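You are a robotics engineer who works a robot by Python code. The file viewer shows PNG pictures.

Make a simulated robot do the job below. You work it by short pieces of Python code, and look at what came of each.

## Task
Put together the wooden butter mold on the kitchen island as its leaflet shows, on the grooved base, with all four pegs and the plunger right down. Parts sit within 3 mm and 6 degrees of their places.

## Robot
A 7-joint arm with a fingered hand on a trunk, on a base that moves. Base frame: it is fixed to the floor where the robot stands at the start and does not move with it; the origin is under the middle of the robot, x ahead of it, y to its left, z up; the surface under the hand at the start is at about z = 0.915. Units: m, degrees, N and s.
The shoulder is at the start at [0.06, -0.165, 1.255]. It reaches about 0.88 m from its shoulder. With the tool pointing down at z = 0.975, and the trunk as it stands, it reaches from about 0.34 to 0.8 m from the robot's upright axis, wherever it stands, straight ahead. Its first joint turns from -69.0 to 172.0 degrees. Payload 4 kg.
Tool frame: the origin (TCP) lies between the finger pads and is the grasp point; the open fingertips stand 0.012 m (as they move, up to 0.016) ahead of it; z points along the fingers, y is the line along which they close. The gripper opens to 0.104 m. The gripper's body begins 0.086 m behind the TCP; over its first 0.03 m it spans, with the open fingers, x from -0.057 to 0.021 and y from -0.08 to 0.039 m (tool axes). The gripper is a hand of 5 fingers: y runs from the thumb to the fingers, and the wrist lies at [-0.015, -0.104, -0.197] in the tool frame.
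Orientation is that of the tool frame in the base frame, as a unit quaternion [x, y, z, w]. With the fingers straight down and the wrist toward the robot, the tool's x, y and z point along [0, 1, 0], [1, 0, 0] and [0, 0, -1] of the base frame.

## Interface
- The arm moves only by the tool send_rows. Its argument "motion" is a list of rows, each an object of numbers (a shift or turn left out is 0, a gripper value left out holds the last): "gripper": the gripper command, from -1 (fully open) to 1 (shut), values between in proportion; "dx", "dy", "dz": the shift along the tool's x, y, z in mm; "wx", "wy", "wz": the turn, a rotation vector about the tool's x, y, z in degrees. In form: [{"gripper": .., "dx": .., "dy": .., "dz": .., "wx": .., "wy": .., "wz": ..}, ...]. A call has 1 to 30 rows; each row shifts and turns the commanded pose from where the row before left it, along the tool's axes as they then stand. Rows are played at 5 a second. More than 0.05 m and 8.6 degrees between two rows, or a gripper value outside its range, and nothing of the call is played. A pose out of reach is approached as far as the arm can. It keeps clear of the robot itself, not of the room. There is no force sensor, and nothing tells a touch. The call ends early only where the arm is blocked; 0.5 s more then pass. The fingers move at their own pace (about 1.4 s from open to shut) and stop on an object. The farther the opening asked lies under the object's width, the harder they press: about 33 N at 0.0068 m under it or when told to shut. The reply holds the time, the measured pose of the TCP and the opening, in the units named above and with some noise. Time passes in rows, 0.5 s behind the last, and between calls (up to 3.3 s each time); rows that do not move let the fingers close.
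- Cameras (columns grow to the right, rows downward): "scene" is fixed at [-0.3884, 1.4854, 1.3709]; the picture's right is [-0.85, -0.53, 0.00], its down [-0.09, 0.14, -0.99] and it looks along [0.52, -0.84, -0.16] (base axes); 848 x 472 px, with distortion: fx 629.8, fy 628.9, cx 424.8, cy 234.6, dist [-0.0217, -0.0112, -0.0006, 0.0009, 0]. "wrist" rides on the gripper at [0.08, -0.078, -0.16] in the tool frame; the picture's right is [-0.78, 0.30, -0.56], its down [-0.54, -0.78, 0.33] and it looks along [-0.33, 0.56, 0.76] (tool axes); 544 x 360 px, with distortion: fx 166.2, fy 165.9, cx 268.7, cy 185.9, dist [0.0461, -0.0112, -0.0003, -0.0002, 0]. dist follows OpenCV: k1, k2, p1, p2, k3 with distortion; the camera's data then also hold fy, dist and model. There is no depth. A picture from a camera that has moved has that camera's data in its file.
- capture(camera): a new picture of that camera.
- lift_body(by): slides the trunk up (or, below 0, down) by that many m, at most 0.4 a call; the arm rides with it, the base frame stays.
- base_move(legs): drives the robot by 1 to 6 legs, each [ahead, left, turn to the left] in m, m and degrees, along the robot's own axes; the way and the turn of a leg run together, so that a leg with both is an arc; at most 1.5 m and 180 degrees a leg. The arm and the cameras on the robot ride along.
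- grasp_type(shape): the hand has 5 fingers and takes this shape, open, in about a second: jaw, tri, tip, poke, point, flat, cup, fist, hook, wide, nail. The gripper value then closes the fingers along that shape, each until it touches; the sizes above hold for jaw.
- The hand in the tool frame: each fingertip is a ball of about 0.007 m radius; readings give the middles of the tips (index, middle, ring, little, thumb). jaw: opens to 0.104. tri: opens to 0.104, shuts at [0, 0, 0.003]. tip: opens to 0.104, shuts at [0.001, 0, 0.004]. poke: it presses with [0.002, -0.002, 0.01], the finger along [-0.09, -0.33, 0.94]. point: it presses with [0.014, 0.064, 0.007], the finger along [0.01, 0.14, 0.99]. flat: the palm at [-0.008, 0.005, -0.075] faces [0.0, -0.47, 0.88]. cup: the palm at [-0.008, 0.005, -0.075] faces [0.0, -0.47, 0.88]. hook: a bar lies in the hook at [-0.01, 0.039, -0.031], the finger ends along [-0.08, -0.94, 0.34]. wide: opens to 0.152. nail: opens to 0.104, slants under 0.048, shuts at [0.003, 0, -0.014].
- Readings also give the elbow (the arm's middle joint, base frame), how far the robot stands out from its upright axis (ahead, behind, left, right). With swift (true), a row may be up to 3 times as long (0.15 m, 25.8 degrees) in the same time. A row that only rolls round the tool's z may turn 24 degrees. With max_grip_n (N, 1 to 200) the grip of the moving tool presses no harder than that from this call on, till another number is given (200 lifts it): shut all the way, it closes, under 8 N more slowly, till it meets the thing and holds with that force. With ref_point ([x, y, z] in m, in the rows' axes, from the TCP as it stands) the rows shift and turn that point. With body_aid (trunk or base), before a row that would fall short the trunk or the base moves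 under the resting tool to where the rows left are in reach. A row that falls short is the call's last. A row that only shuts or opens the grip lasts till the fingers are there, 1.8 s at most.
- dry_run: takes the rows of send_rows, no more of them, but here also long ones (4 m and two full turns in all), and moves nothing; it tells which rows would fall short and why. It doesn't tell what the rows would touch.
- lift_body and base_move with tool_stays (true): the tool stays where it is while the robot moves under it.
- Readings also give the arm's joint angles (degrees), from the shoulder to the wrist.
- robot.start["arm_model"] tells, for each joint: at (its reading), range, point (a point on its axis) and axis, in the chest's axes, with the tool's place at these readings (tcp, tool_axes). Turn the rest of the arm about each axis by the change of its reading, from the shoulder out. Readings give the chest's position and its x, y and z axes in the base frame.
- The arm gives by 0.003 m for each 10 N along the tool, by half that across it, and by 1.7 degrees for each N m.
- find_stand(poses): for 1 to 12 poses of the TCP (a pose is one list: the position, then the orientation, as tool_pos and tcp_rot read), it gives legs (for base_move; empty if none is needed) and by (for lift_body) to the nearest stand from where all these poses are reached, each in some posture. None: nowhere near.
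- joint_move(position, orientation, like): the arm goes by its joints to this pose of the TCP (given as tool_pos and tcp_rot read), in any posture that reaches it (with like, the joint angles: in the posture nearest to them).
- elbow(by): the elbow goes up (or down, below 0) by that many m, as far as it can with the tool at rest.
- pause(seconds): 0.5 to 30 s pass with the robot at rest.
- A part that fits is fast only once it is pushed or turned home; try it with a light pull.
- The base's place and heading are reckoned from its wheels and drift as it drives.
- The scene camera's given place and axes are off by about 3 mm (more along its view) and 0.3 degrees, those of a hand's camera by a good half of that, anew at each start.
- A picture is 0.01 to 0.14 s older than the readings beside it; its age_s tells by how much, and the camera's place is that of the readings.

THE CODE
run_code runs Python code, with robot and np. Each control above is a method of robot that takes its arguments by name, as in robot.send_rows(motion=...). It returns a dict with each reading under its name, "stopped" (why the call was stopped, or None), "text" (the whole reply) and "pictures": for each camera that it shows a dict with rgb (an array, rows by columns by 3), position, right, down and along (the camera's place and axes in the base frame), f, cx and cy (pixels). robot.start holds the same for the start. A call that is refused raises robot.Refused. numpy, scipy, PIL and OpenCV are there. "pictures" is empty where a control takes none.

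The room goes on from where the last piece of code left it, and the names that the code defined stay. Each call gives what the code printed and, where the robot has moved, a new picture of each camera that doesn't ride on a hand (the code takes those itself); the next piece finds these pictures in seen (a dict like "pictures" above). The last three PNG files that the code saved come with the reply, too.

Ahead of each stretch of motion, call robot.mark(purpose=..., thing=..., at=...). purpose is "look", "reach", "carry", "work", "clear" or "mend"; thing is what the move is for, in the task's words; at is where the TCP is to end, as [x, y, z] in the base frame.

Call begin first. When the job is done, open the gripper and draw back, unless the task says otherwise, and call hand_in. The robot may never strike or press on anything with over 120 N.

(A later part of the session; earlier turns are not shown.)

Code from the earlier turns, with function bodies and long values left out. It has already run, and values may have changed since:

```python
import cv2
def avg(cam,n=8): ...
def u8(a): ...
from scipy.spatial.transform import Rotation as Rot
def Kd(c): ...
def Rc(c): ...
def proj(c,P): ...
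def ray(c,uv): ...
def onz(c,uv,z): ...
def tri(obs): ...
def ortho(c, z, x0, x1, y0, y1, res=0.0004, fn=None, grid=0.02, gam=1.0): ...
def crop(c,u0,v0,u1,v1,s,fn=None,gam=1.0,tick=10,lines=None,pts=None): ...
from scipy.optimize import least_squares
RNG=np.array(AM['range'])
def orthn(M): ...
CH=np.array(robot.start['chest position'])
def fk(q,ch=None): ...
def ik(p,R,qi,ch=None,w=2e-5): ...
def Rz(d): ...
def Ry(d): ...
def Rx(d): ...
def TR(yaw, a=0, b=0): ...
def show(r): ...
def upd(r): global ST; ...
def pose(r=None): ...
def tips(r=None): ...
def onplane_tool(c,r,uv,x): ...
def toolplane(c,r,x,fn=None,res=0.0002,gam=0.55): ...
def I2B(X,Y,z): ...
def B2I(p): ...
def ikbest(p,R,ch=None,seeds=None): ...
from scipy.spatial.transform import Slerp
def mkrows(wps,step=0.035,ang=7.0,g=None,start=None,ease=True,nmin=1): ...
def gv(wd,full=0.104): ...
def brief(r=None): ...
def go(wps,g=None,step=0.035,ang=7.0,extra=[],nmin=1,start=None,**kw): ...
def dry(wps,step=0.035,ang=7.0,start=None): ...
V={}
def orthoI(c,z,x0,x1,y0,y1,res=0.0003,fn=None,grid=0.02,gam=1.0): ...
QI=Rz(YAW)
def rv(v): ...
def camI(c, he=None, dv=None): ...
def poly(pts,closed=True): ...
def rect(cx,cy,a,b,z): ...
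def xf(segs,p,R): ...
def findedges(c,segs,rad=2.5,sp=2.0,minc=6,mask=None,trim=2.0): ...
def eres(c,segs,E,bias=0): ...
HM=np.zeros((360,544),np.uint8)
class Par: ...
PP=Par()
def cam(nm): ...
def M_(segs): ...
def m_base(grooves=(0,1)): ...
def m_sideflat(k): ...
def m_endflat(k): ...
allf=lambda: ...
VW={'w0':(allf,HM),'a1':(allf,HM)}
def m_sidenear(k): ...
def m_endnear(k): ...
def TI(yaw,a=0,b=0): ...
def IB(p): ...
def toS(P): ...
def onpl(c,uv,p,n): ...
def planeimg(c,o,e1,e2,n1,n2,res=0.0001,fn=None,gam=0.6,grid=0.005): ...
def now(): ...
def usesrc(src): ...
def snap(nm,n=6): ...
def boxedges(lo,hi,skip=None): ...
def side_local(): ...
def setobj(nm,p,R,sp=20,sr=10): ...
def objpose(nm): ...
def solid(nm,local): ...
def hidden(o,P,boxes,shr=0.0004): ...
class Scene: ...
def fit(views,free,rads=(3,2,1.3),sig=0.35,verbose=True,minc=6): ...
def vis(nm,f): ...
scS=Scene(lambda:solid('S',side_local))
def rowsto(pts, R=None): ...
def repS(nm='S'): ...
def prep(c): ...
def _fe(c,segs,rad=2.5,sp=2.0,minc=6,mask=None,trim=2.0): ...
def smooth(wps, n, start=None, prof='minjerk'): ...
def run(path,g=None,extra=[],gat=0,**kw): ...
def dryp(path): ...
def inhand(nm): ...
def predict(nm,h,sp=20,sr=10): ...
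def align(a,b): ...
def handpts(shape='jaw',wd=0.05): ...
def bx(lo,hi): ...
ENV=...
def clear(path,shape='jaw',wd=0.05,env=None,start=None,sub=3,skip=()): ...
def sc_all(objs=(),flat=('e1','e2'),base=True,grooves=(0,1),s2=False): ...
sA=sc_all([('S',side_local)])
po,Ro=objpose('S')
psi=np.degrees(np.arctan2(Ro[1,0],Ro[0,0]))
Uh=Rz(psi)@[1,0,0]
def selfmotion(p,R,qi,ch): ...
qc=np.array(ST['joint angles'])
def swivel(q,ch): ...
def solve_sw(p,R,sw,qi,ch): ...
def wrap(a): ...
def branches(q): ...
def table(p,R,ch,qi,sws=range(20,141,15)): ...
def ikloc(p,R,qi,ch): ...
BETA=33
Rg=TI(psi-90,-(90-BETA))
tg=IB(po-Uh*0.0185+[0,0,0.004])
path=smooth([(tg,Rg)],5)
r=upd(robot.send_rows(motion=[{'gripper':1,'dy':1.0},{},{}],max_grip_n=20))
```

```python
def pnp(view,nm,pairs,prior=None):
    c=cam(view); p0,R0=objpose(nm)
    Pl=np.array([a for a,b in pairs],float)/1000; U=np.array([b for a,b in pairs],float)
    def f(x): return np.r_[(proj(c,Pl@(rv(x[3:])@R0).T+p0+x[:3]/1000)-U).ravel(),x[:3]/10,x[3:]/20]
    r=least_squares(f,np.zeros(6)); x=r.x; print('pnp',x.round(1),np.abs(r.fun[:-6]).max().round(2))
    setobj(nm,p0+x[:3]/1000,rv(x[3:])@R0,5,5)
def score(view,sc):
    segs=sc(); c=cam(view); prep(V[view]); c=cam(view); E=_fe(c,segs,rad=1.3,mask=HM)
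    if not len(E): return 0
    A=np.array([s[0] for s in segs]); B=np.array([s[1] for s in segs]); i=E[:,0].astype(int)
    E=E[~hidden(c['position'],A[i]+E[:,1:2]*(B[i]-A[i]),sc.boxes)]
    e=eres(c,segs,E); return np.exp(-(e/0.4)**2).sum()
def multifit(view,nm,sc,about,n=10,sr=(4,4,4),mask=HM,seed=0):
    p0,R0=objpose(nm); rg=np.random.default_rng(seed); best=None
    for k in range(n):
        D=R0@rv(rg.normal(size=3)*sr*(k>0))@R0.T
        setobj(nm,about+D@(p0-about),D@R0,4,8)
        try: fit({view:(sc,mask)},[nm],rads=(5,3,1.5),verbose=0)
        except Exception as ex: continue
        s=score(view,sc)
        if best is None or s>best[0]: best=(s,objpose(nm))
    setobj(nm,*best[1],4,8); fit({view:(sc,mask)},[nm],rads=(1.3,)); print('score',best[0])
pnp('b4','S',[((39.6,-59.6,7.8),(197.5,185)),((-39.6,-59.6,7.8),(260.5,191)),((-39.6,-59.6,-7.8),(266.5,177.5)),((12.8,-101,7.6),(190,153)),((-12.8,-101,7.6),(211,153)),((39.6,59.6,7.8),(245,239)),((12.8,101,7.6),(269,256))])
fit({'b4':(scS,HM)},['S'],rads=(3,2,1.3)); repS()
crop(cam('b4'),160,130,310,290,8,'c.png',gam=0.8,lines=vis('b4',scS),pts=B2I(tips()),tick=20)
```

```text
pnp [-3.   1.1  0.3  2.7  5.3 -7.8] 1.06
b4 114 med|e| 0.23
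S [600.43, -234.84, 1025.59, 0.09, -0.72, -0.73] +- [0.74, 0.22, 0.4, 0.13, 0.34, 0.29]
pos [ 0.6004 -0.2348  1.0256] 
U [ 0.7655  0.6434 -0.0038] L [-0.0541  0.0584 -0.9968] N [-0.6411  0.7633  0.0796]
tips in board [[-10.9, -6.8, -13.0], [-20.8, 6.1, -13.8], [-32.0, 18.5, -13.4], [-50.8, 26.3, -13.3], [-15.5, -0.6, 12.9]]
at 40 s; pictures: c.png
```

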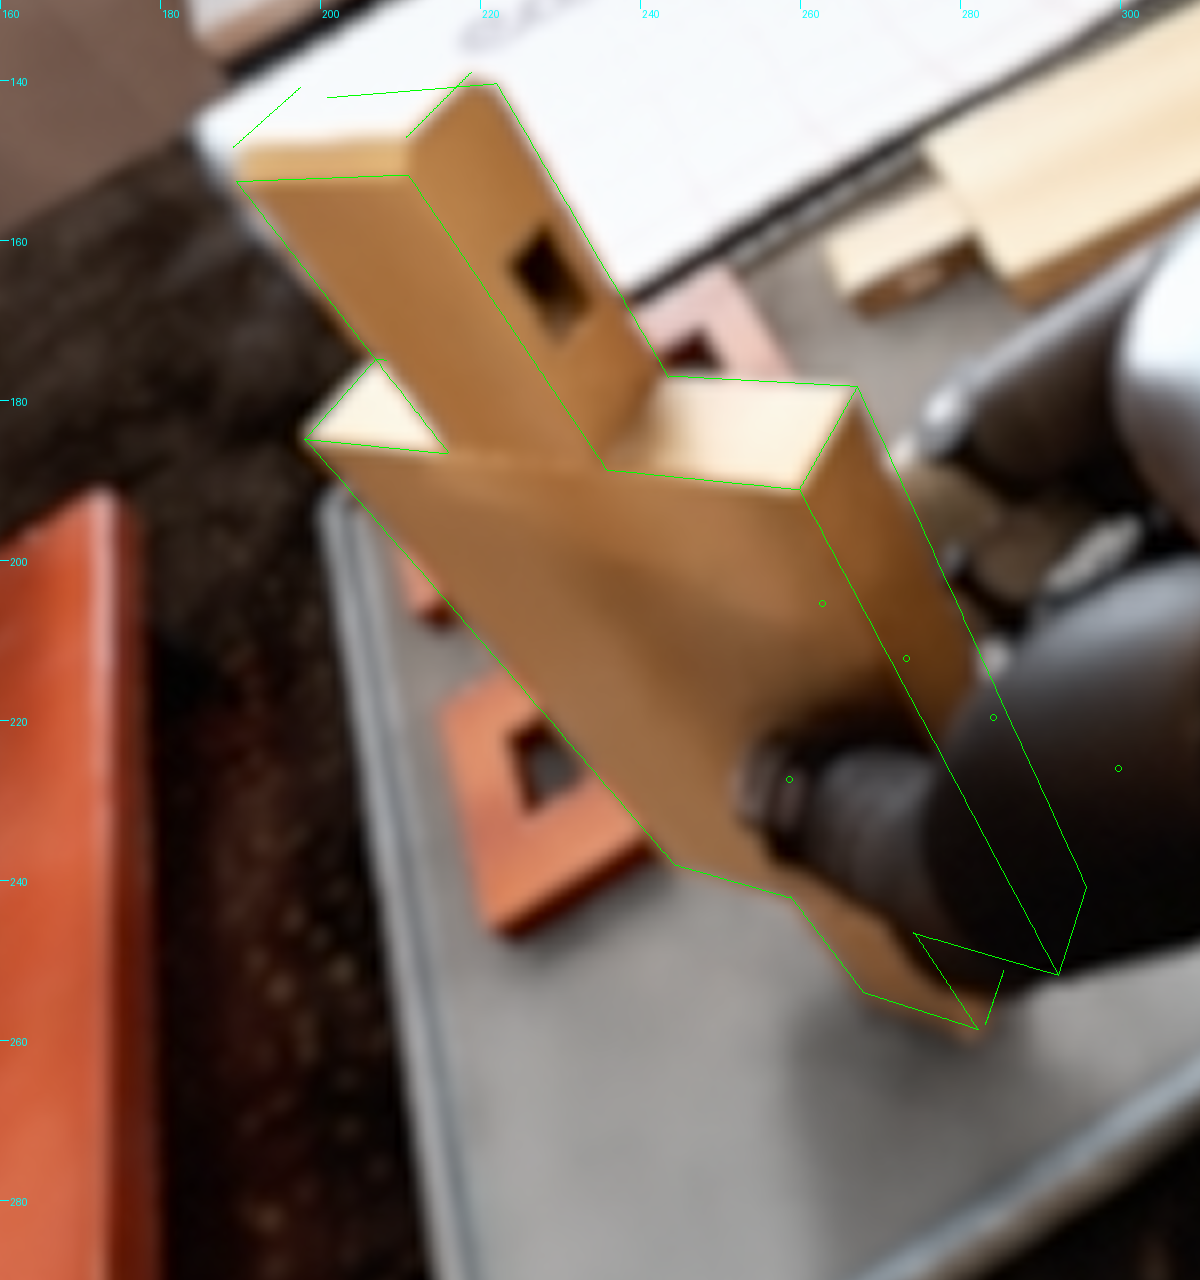

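```python
def toolfor(po,Ro,h):
    R=QI@Ro@h[1].T; return IB(po)-R@h[0],R
def clearobj(path,h,local,env=None,skip=(),start=None):
    env=ENV if env is None else env; e,_=local(); P0=np.concatenate([a+np.linspace(0,1,7)[:,None]*(b-a) for a,b in e])/1000@h[1].T+h[0]; res={}
    for i,(p,R) in enumerate(path):
        P=B2I(P0@R.T+p)
        for nm,bs in env.items():
            if nm in skip: continue
            for c_,hh,R_ in bs:
                d=np.abs((P-c_)@R_)-hh; dist=(np.linalg.norm(np.maximum(d,0),axis=1)+np.minimum(d.max(1),0)).min()
                if nm not in res or dist<res[nm][0]: res[nm]=(dist,i)
    print('obj:','; '.join('%s %.0f@%d'%(k,v[0]*1000,v[1]) for k,v in res.items() if v[0]<0.05))
def groove(k,lift=0,depth=0.004):
    x,y,z,w=PP['base']; gs=PP['baseD'][4]
    po=np.array([x,y,z])/1000+Rz(w)@np.array([(k-.5)*gs/1000,0,0.0397-depth+lift])
    return po,Rz(w)@np.array([[0,0,-1],[0,-1,0],[-1,0,0.]]).T
H=inhand('S'); del ENV['S']
ENV['e1']=[bx((0.656,-0.277,0.92),(0.726,-0.15,0.935))]
pt,Rt=toolfor(*groove(1,0.022),H); print(B2I(pt),B2I(Rt.T).round(2))
p,R=pose(); sl=Slerp([0,1],Rot.from_matrix([R,Rt]))
wps=[(p+[0,0,0.022],R),(IB([0.54,-0.27,1.085]),sl(0.4).as_matrix()),(IB([0.46,-0.325,1.065]),sl(0.9).as_matrix()),(pt,Rt)]
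path=smooth(wps,20); clear(path,'jaw',0.016); clearobj(path,H,side_local); dryp(path)
```

```text
[ 0.44317566 -0.33636981  1.00855972] [[-0.1   0.83 -0.54]
 [ 0.99  0.07 -0.08]
 [-0.02 -0.55 -0.84]]
pegs 45@0; base 60@19
obj: counter 15@0; tray 7@0; rack 49@9; base 17@19; e1 44@0
every row is in reach
at 40 s; pictures: scene
```

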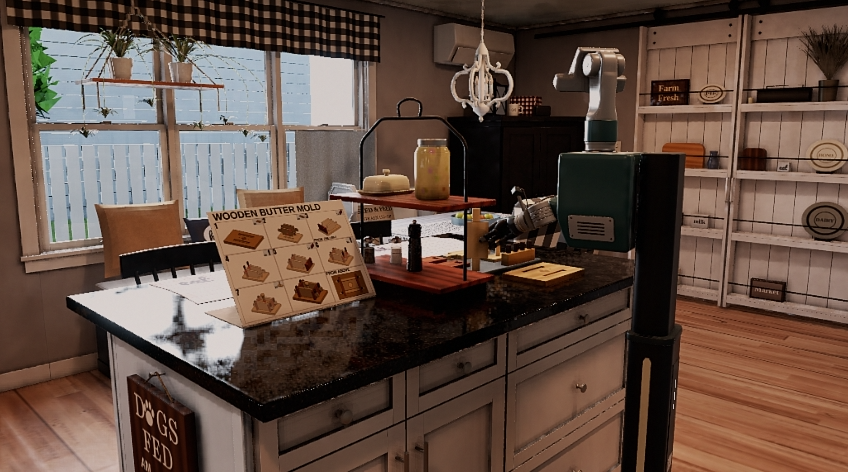

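```python
dryp(path+[(pt-[0,0,0.026],Rt)])
robot.mark(purpose='carry',thing='first side into the far groove',at=(pt-[0,0,0.022]).tolist())
r=run(path); print(r['fingertips'],r['elbow'])
c=snap('b5'); predict('S',H,4,6)
sB=sc_all([('S',side_local)],flat=())
def holdfit(view,nm,sc,scobj,extra=(),rads=(4,2,1.3),mask=HM):
    fit({view:(scobj,mask)},[nm],rads=rads,verbose=0)
    fit({view:(sc,mask)},[nm,'dv_'+view,*extra],rads=(2,1.3),verbose=2)
PP.add('dv_b5',[0]*6,[1,1,1,.15,.15,.15])
holdfit('b5','S',sB,scS); repS()
crop(cam('b5'),0,40,340,360,4.5,'c.png',gam=0.8,lines=vis('b5',sB),pts=B2I(tips()),tick=20)
```

```text
every row is in reach

t 44.2 stop None I [ 0.4406 -0.3363  1.0104] w 0.0076 q [  97.   95. -112.  138.   33.  -82.   45.] chest 1.2604
  rows 20 err mm [-2.5  0.   1.8] deg [0.13 0.17 0.04]
[[0.0037, 0.0116, 0.0035], [-0.0111, 0.0102, 0.0036], [-0.0278, 0.008, 0.0007], [-0.0433, 0.007, -0.0119], [-0.0005, -0.014, 0.0029]] [0.0529, -0.5052, 1.2513]
b5 275 med|e| 0.14
S [438.83, -347.83, 992.72, -8.3, -0.0, -3.94] +- [0.5, 0.42, 0.75, 0.34, 0.27, 0.25]
dv_b5 [0.39, 0.23, -0.92, -0.1, -0.08, -0.04] +- [0.18, 0.14, 0.2, 0.1, 0.12, 0.05]
pos [ 0.4388 -0.3478  0.9927] 
U [-0.0078 -0.1418 -0.9899] L [-0.0731 -0.9872  0.1419] N [-0.9973  0.0735 -0.0026]
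tips in board [[-13.7, -12.6, -11.8], [-19.9, 0.9, -13.0], [-29.6, 14.9, -13.6], [-47.5, 23.6, -15.1], [-17.6, -5.1, 12.7]]
at 44 s; pictures: scene, c.png
```

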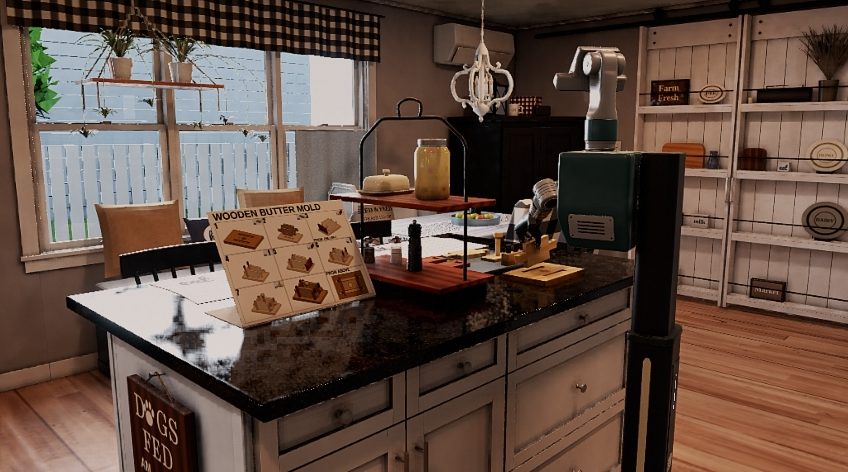

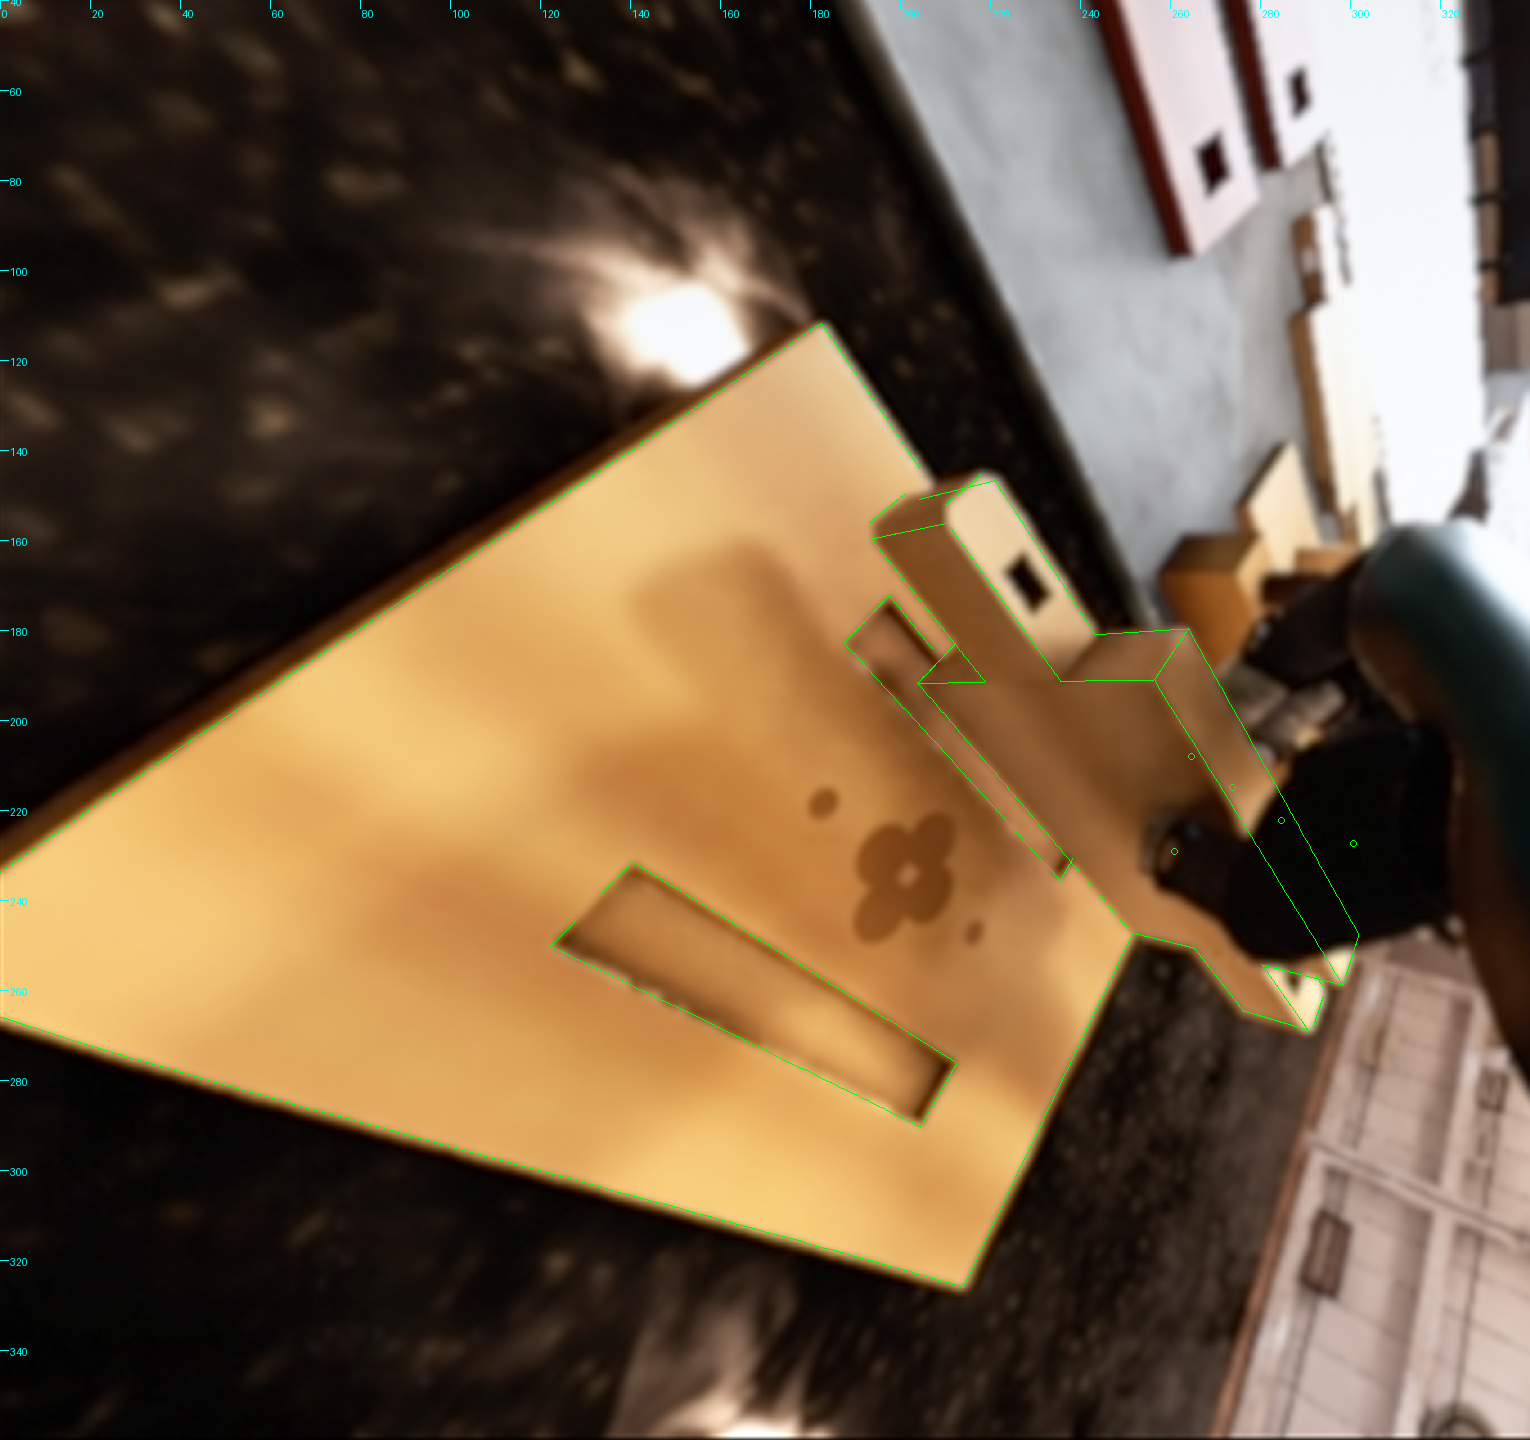

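```python
def offs(nm,tp,tR):
    po,Ro=objpose(nm); print('offset mm',((po-tp)*1000).round(2),'rot deg',np.degrees(Rot.from_matrix(Ro@tR.T).as_rotvec()).round(2))
def look(view,nm,sc,scobj,h,extra=(),mask=HM):
    snap(view); 
    if h is not None: predict(nm,h,4,6)
    else: setobj(nm,*objpose(nm),4,6)
    PP.add('dv_'+view,[0]*6,[1,1,1,.15,.15,.15]); holdfit(view,nm,sc,scobj,extra,mask=mask)
look('b6','S',sB,scS,None); offs('S',*groove(1))
H=inhand('S'); pt,Rt=toolfor(*groove(1,0.007),H)
path=smooth([(pt,Rt)],5); dryp(path); r=run(path); print(r['fingertips'])
look('b7','S',sB,scS,H); offs('S',*groove(1)); repS()
crop(cam('b7'),160,130,320,290,9,'c.png',gam=0.8,lines=vis('b7',sB),pts=B2I(tips()),tick=20)
```

```text
b6 273 med|e| 0.14
S [438.95, -347.96, 992.56, -0.03, 0.07, -0.03] +- [0.5, 0.41, 0.75, 0.34, 0.28, 0.25]
dv_b6 [0.39, 0.23, -0.92, -0.1, -0.08, -0.04] +- [0.18, 0.14, 0.2, 0.1, 0.12, 0.05]
offset mm [-2.82 -8.84 23.93] rot deg [-8.2   0.24 -3.94]
every row is in reach

t 45.5 stop None I [ 0.444  -0.3303  0.9943] w 0.0073 q [  98.  100. -112.  136.   38.  -70.   41.] chest 1.2556
  rows 5 err mm [ 1.3 -0.3 -0.7] deg [-0.2  -0.04 -0.09]
[[0.0068, 0.0107, 0.0038], [-0.0104, 0.0105, 0.0036], [-0.0263, 0.0089, 0.0016], [-0.0433, 0.007, -0.0119], [-0.0005, -0.014, 0.0029]]
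b7 231 med|e| 0.12
S [442.08, -338.81, 974.9, 3.16, 1.9, 4.89] +- [0.57, 0.51, 1.03, 0.71, 0.32, 0.43]
dv_b7 [0.34, -0.81, -0.07, -0.14, -0.01, 0.03] +- [0.15, 0.13, 0.26, 0.1, 0.13, 0.05]
offset mm [0.3  0.32 6.28] rot deg [2.96 1.85 4.81]
pos [ 0.4421 -0.3388  0.9749] 
U [-0.0344  0.0503 -0.9981] L [ 0.0778 -0.9956 -0.0528] N [-0.9964 -0.0794  0.0303]
tips in board [[-12.1, -14.3, -12.2], [-20.4, 0.8, -13.3], [-29.6, 14.0, -12.9], [-49.6, 22.7, -12.3], [-17.1, -6.5, 11.9]]
at 46 s; pictures: scene, c.png
```

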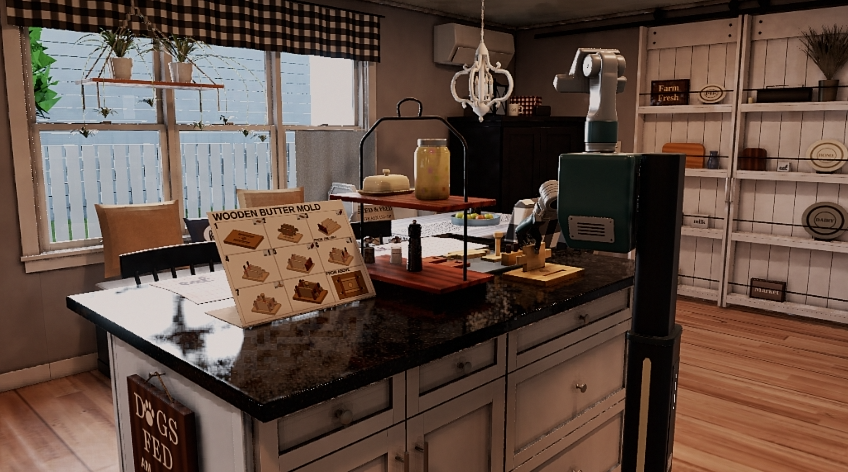

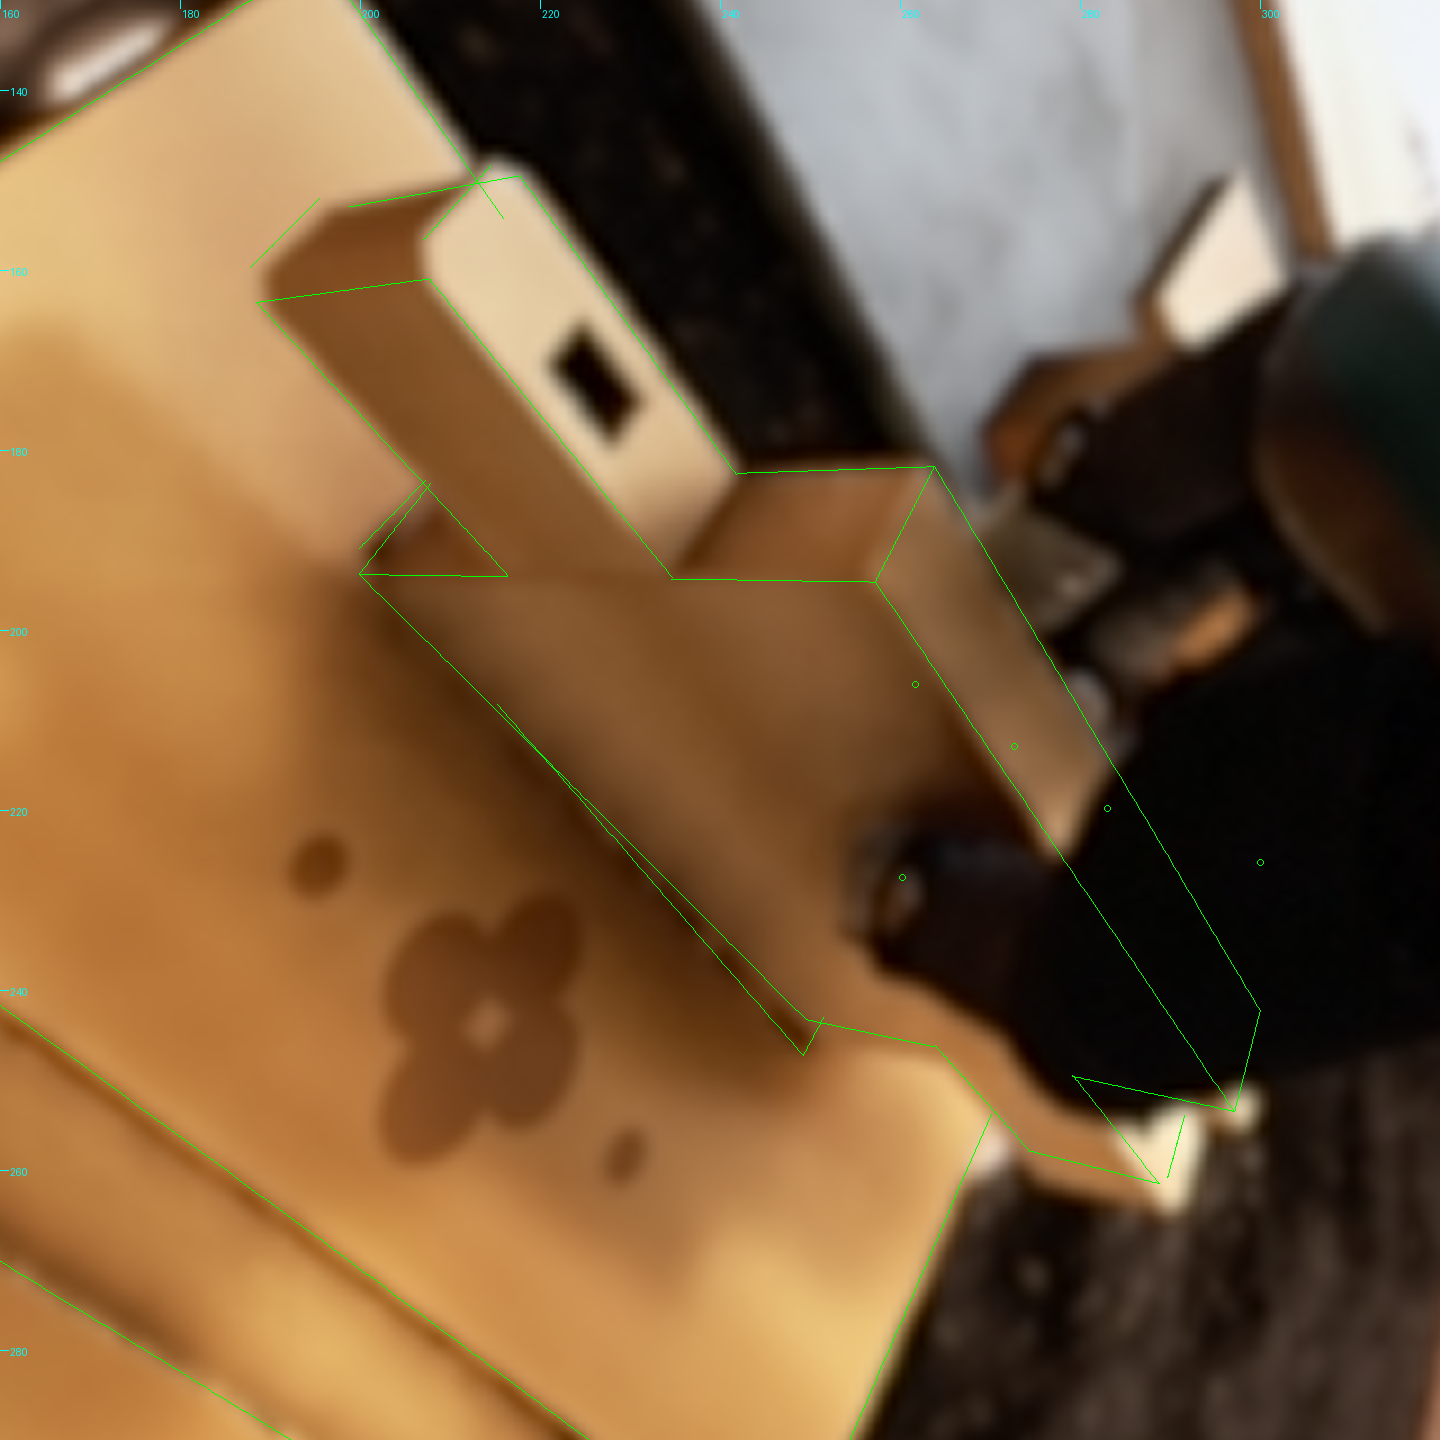

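```python
HMJ=np.zeros((360,544),np.uint8)
cv2.fillPoly(HMJ,[np.int32([(544,240),(470,225),(420,218),(370,180),(330,152),(305,152),(298,160),(280,168),(274,178),(272,184),(283,208),(277,220),(262,216),(252,222),(251,235),(257,241),(269,246),(273,254),(283,257),(292,255),(300,251),(322,249),(335,290),(360,315),(365,360),(544,360)])],1)
PP.add('hole',[81.2,11.5,9.5],[1,1,1]); PP.add('cham',[2.7,5.5],[1,1])
def side_local():
    W,L,tw,tl,dz=PP['sideD']; T,tt=PP['sideT']; hc,hl,hw=PP['hole']; cl,ch=PP['cham']; e=[]
    e+=boxedges((-W/2,-L/2,-T/2),(W/2,L/2,T/2),skip=lambda a,b:a[0]!=b[0])
    for sg in (1,-1):
        for z in (-T/2,T/2):
            for u in (1,-1): e.append((np.array([u*W/2,sg*L/2,z]),np.array([u*tw/2,sg*L/2,z])))
        for u in (1,-1):
            for z in (-tt/2,tt/2): e.append((np.array([u*tw/2,sg*L/2,z]),np.array([u*tw/2,sg*(L/2+tl),z])))
            e.append((np.array([u*tw/2,sg*(L/2+tl+cl),-ch]),np.array([u*tw/2,sg*(L/2+tl+cl),ch])))
            e.append((np.array([u*tw/2,sg*L/2,-tt/2]),np.array([u*tw/2,sg*L/2,tt/2])))
            e+=poly([(u*tw/2,sg*hc+a*hl/2,b*hw/2) for a,b in ((1,1),(1,-1),(-1,-1),(-1,1))])
        for z in (-1,1):
            e.append((np.array([-tw/2,sg*(L/2+tl),z*tt/2]),np.array([tw/2,sg*(L/2+tl),z*tt/2])))
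            e.append((np.array([-tw/2,sg*(L/2+tl+cl),z*ch]),np.array([tw/2,sg*(L/2+tl+cl),z*ch])))
    bx_=[(np.zeros(3),np.array([W,L,T])/2),(np.zeros(3),np.array([tw,L+2*tl,tt])/2),(np.zeros(3),np.array([tw,L+2*tl+2*cl,2*ch])/2)]
    return e,bx_
keepS=objpose('S')
setobj('S0',np.array([0.5987,-0.2345,1.0244]),Rz(psi)@Rx(-90),3,0.1); PP.sig['S0'][5]=3
s0=sc_all([('S0',side_local)])
VW['a11']=(s0,HM); VW['b1']=(s0,HM); VW['b2']=(s0,HM); VW['b3']=(s0,HMJ)
fit({k:VW[k] for k in ['a11','b1','b2','b3']},['S0','hole','cham','sideT','dv_b1','dv_b2','dv_b3','dv_a11'],rads=(2,1.3))
predict('S',H,4,6)
holdfit('b7','S',sB,scS,mask=HMJ); offs('S',*groove(1)); repS()
crop(cam('b7'),160,130,320,290,9,'c.png',gam=0.7,lines=vis('b7',sB),pts=B2I(tips()),tick=20)
```

```text
a11 283 med|e| 0.11
b1 220 med|e| 0.12
b2 206 med|e| 0.14
b3 237 med|e| 0.12
S0 [598.82, -234.49, 1024.55, -0.03, 0.06, 0.05] +- [0.22, 0.13, 0.19, 0.05, 0.07, 0.1]
hole [80.94, 12.03, 8.47] +- [0.22, 0.38, 0.27]
cham [2.74, 5.24] +- [0.13, 0.2]
sideT [15.12, 15.88] +- [0.13, 0.11]
b7 275 med|e| 0.12
S [441.91, -340.53, 974.57, 1.5, 2.21, 3.46] +- [0.27, 0.28, 0.48, 0.21, 0.28, 0.12]
dv_b7 [0.32, -0.82, -0.03, -0.14, -0.03, 0.03] +- [0.15, 0.12, 0.24, 0.09, 0.12, 0.05]
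offset mm [ 0.14 -1.41  5.94] rot deg [1.3  2.16 3.38]
pos [ 0.4419 -0.3405  0.9746] 
U [-0.0384  0.0215 -0.999 ] L [ 0.0533 -0.9983 -0.0236] N [-0.9978 -0.0541  0.0372]
tips in board [[-12.9, -15.9, -12.0], [-20.7, -0.7, -13.5], [-29.6, 12.7, -13.4], [-49.3, 22.1, -12.9], [-17.5, -7.4, 11.9]]
at 46 s; pictures: c.png
```

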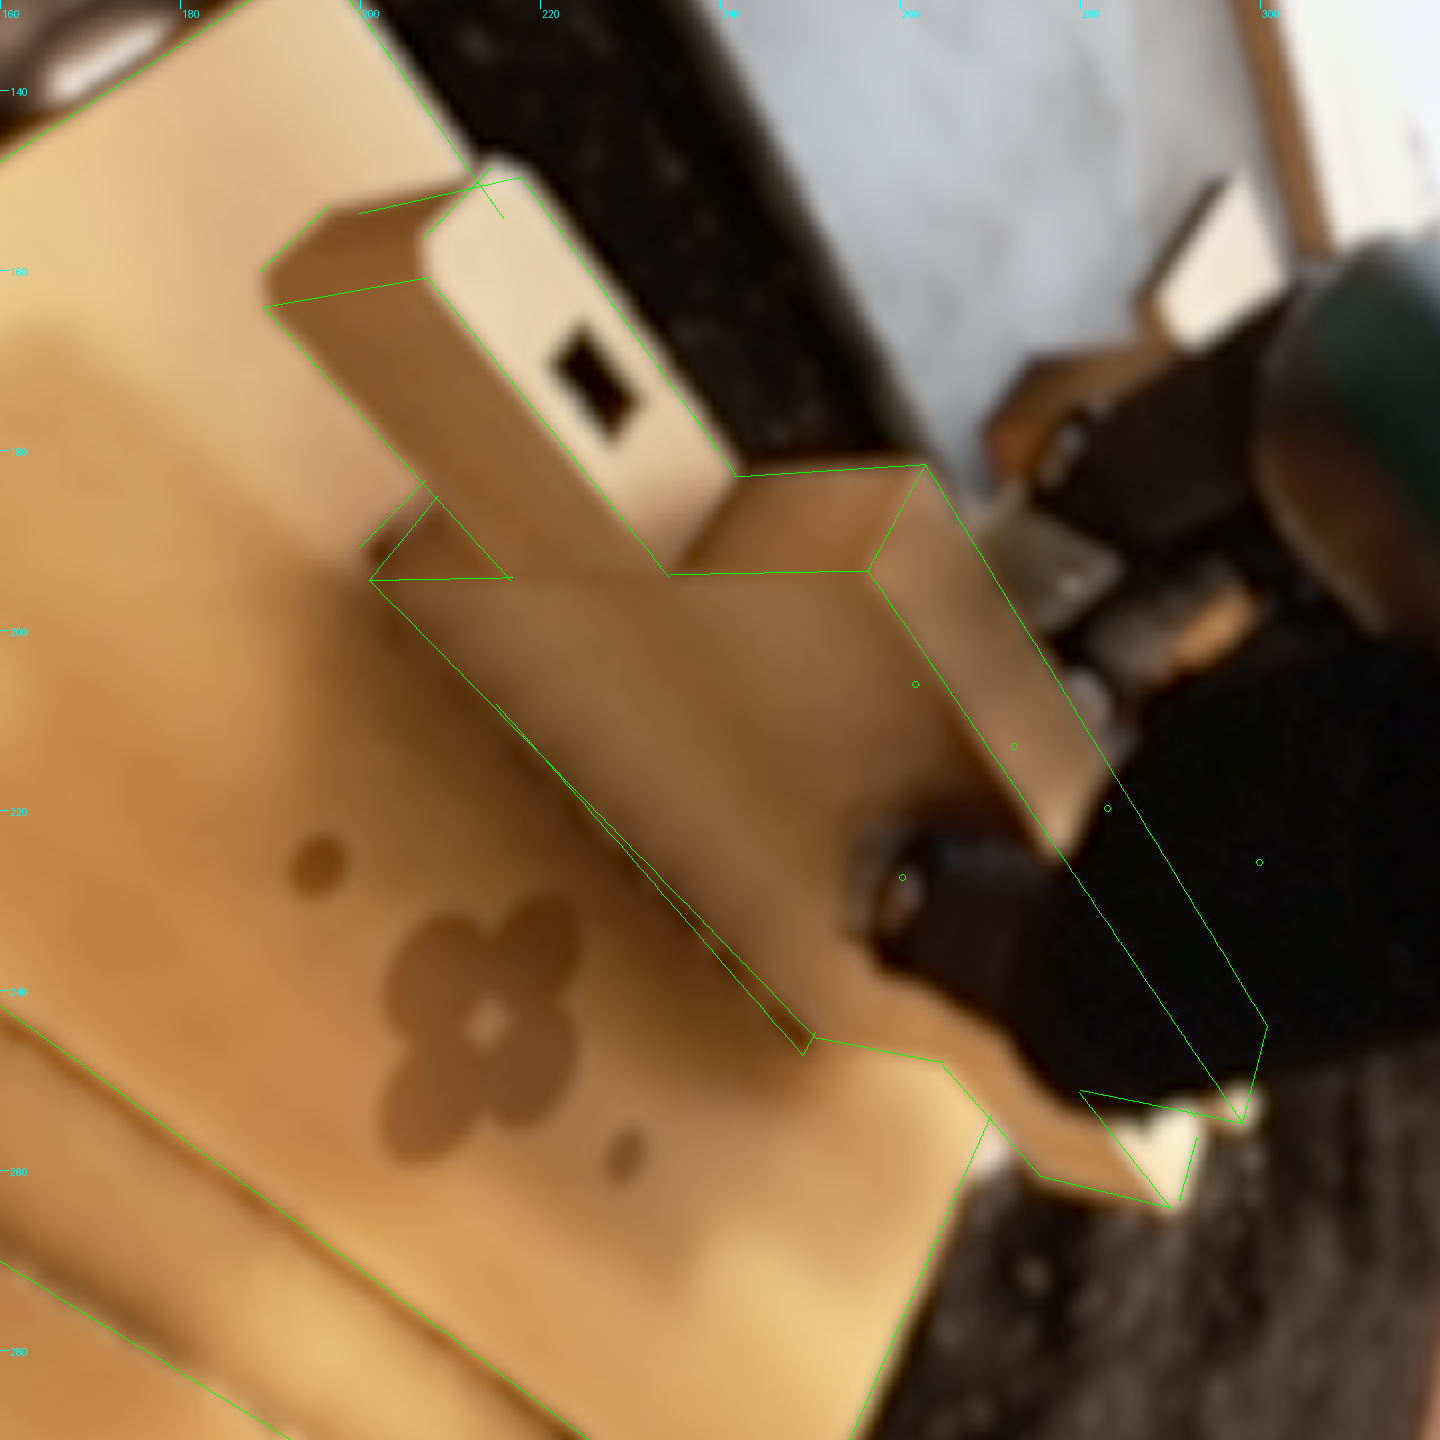

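```python
PP.add('sideT',[15.6,15.5],[0.2,0.2])
sB=sc_all([('S',side_local)],flat=())
look('b8','S',sB,scS,None,mask=HMJ); offs('S',*groove(1))
H=inhand('S'); pt,Rt=toolfor(*groove(1,0.0065),H)
path=smooth([(pt,Rt)],3); r=run(path); print(r['fingertips'])
look('b9','S',sB,scS,H,mask=HMJ); offs('S',*groove(1)); repS()
crop(cam('b9'),160,130,320,290,9,'c.png',gam=0.7,lines=vis('b9',sB),pts=B2I(tips()),tick=20)
```

```text
b8 289 med|e| 0.12
S [441.55, -340.21, 974.85, 0.25, 0.08, 0.1] +- [0.26, 0.25, 0.48, 0.23, 0.3, 0.12]
dv_b8 [0.32, -0.83, -0.04, -0.13, -0.02, 0.02] +- [0.15, 0.12, 0.24, 0.09, 0.12, 0.05]
offset mm [-0.22 -1.08  6.22] rot deg [1.55 2.24 3.48]
t 46.4 stop None I [ 0.4448 -0.3283  0.995 ] w 0.0073 q [  97.   98. -113.  137.   33.  -74.   47.] chest 1.2558
  rows 3 err mm [0.7 0.6 0.6] deg [0.29 0.12 0.29]
[[0.0068, 0.0107, 0.0038], [-0.0104, 0.0105, 0.0036], [-0.0263, 0.0089, 0.0016], [-0.0433, 0.007, -0.0119], [-0.0005, -0.014, 0.0029]]
b9 322 med|e| 0.15
S [442.79, -338.04, 975.13, -0.42, -0.57, -0.15] +- [0.27, 0.27, 0.45, 0.21, 0.23, 0.13]
dv_b9 [-0.05, 0.35, -0.27, -0.12, -0.06, -0.05] +- [0.15, 0.11, 0.21, 0.09, 0.12, 0.05]
offset mm [1.01 1.08 6.5 ] rot deg [-0.13 -0.44  0.14]
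pos [ 0.4428 -0.338   0.9751] 
U [ 0.0077 -0.0023 -1.    ] L [-0.0028 -1.      0.0023] N [-1.      0.0028 -0.0078]
tips in board [[-13.1, -15.2, -12.1], [-20.9, 0.1, -13.7], [-29.7, 13.6, -13.7], [-49.4, 22.9, -13.3], [-18.0, -6.6, 11.7]]
at 46 s; pictures: scene, c.png
```

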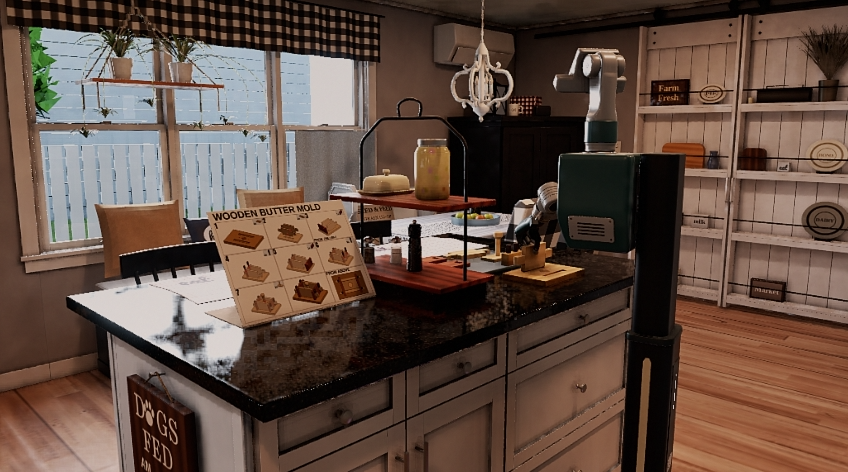

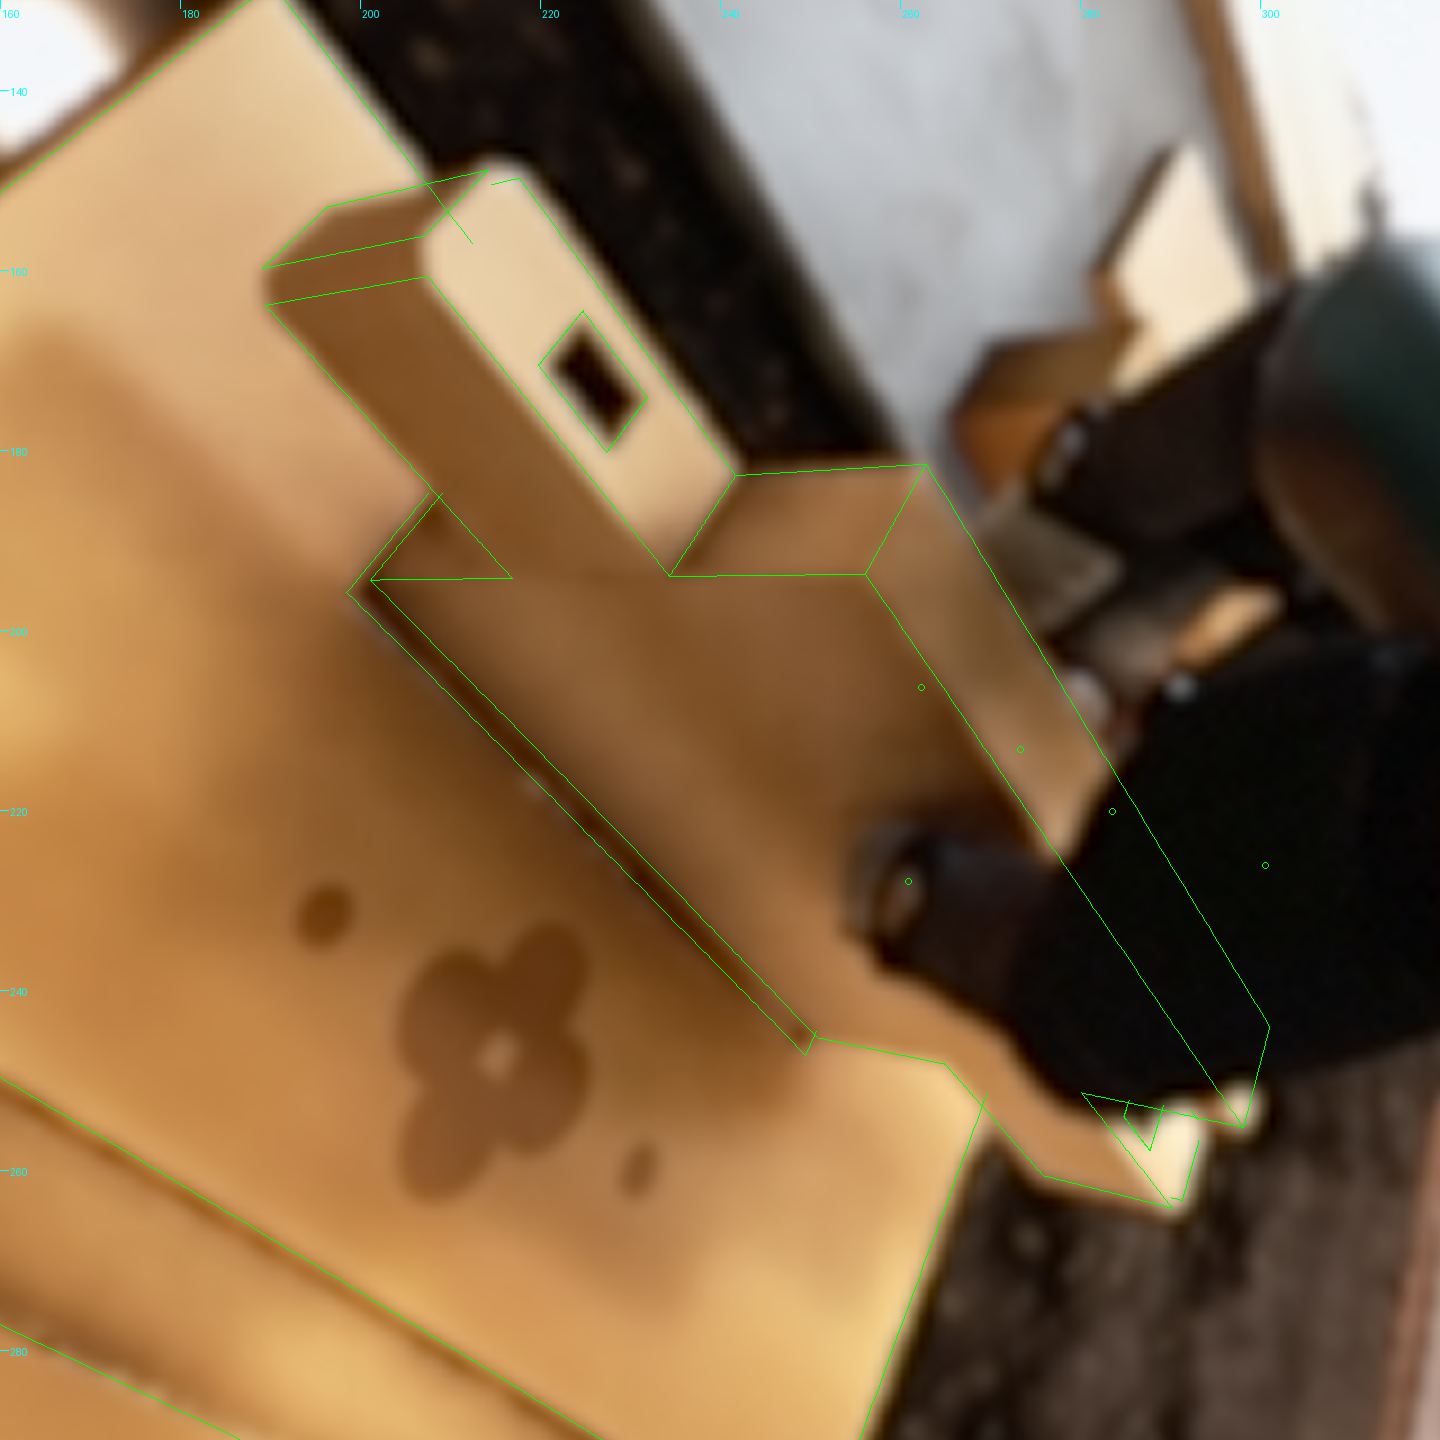

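```python
H=inhand('S'); pt,Rt=toolfor(*groove(1,0.0),H)
path=[(pt+[0,0,0.0058],Rt),(pt+[0,0,0.005],Rt),(pt+[0,0,0.003],Rt),(pt+[0,0,0.001],Rt),(pt,Rt)]
r=run(path); print(r['fingertips'])
look('b10','S',sB,scS,H,mask=HMJ); offs('S',*groove(1)); repS()
crop(cam('b10'),160,130,320,290,9,'c.png',gam=0.7,lines=vis('b10',sB),pts=B2I(tips()),tick=20)
x,y,z,w=PP['base']
planeimg(cam('b10'),np.array([x-39.9+8.9,y,z])/1000,Rz(w)@np.array([0,-1,0]),np.array([0,0,1.]),(-0.075,0.075),(-0.015,0.01),res=0.0001,fn='c2.png',gam=0.8)
```

```text
t 47.7 stop None I [ 0.4418 -0.3287  0.9891] w 0.0074 q [  96.   97. -114.  137.   32.  -74.   48.] chest 1.2556
  rows 5 err mm [-2.1  0.7  0.6] deg [-0.63 -0.03 -0.3 ]
[[0.0068, 0.0107, 0.0038], [-0.0102, 0.0093, 0.0045], [-0.0277, 0.0085, 0.0001], [-0.0433, 0.007, -0.0119], [-0.0005, -0.014, 0.0029]]
b10 283 med|e| 0.13
S [441.62, -339.45, 969.85, -1.73, 0.21, -0.23] +- [0.25, 0.26, 0.46, 0.22, 0.28, 0.12]
dv_b10 [0.59, -0.82, 0.44, -0.14, -0.03, -0.07] +- [0.14, 0.1, 0.24, 0.09, 0.12, 0.05]
offset mm [-0.15 -0.32  1.22] rot deg [-2.37  0.18 -0.52]
pos [ 0.4416 -0.3394  0.9699] 
U [-0.0033 -0.0413 -0.9991] L [-0.0143 -0.999   0.0413] N [-0.9999  0.0144  0.0027]
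tips in board [[-13.1, -15.6, -10.0], [-19.6, 0.2, -10.4], [-30.8, 14.3, -11.3], [-48.2, 23.6, -11.2], [-17.6, -6.8, 13.9]]
at 48 s; pictures: scene, c.png, c2.png
```

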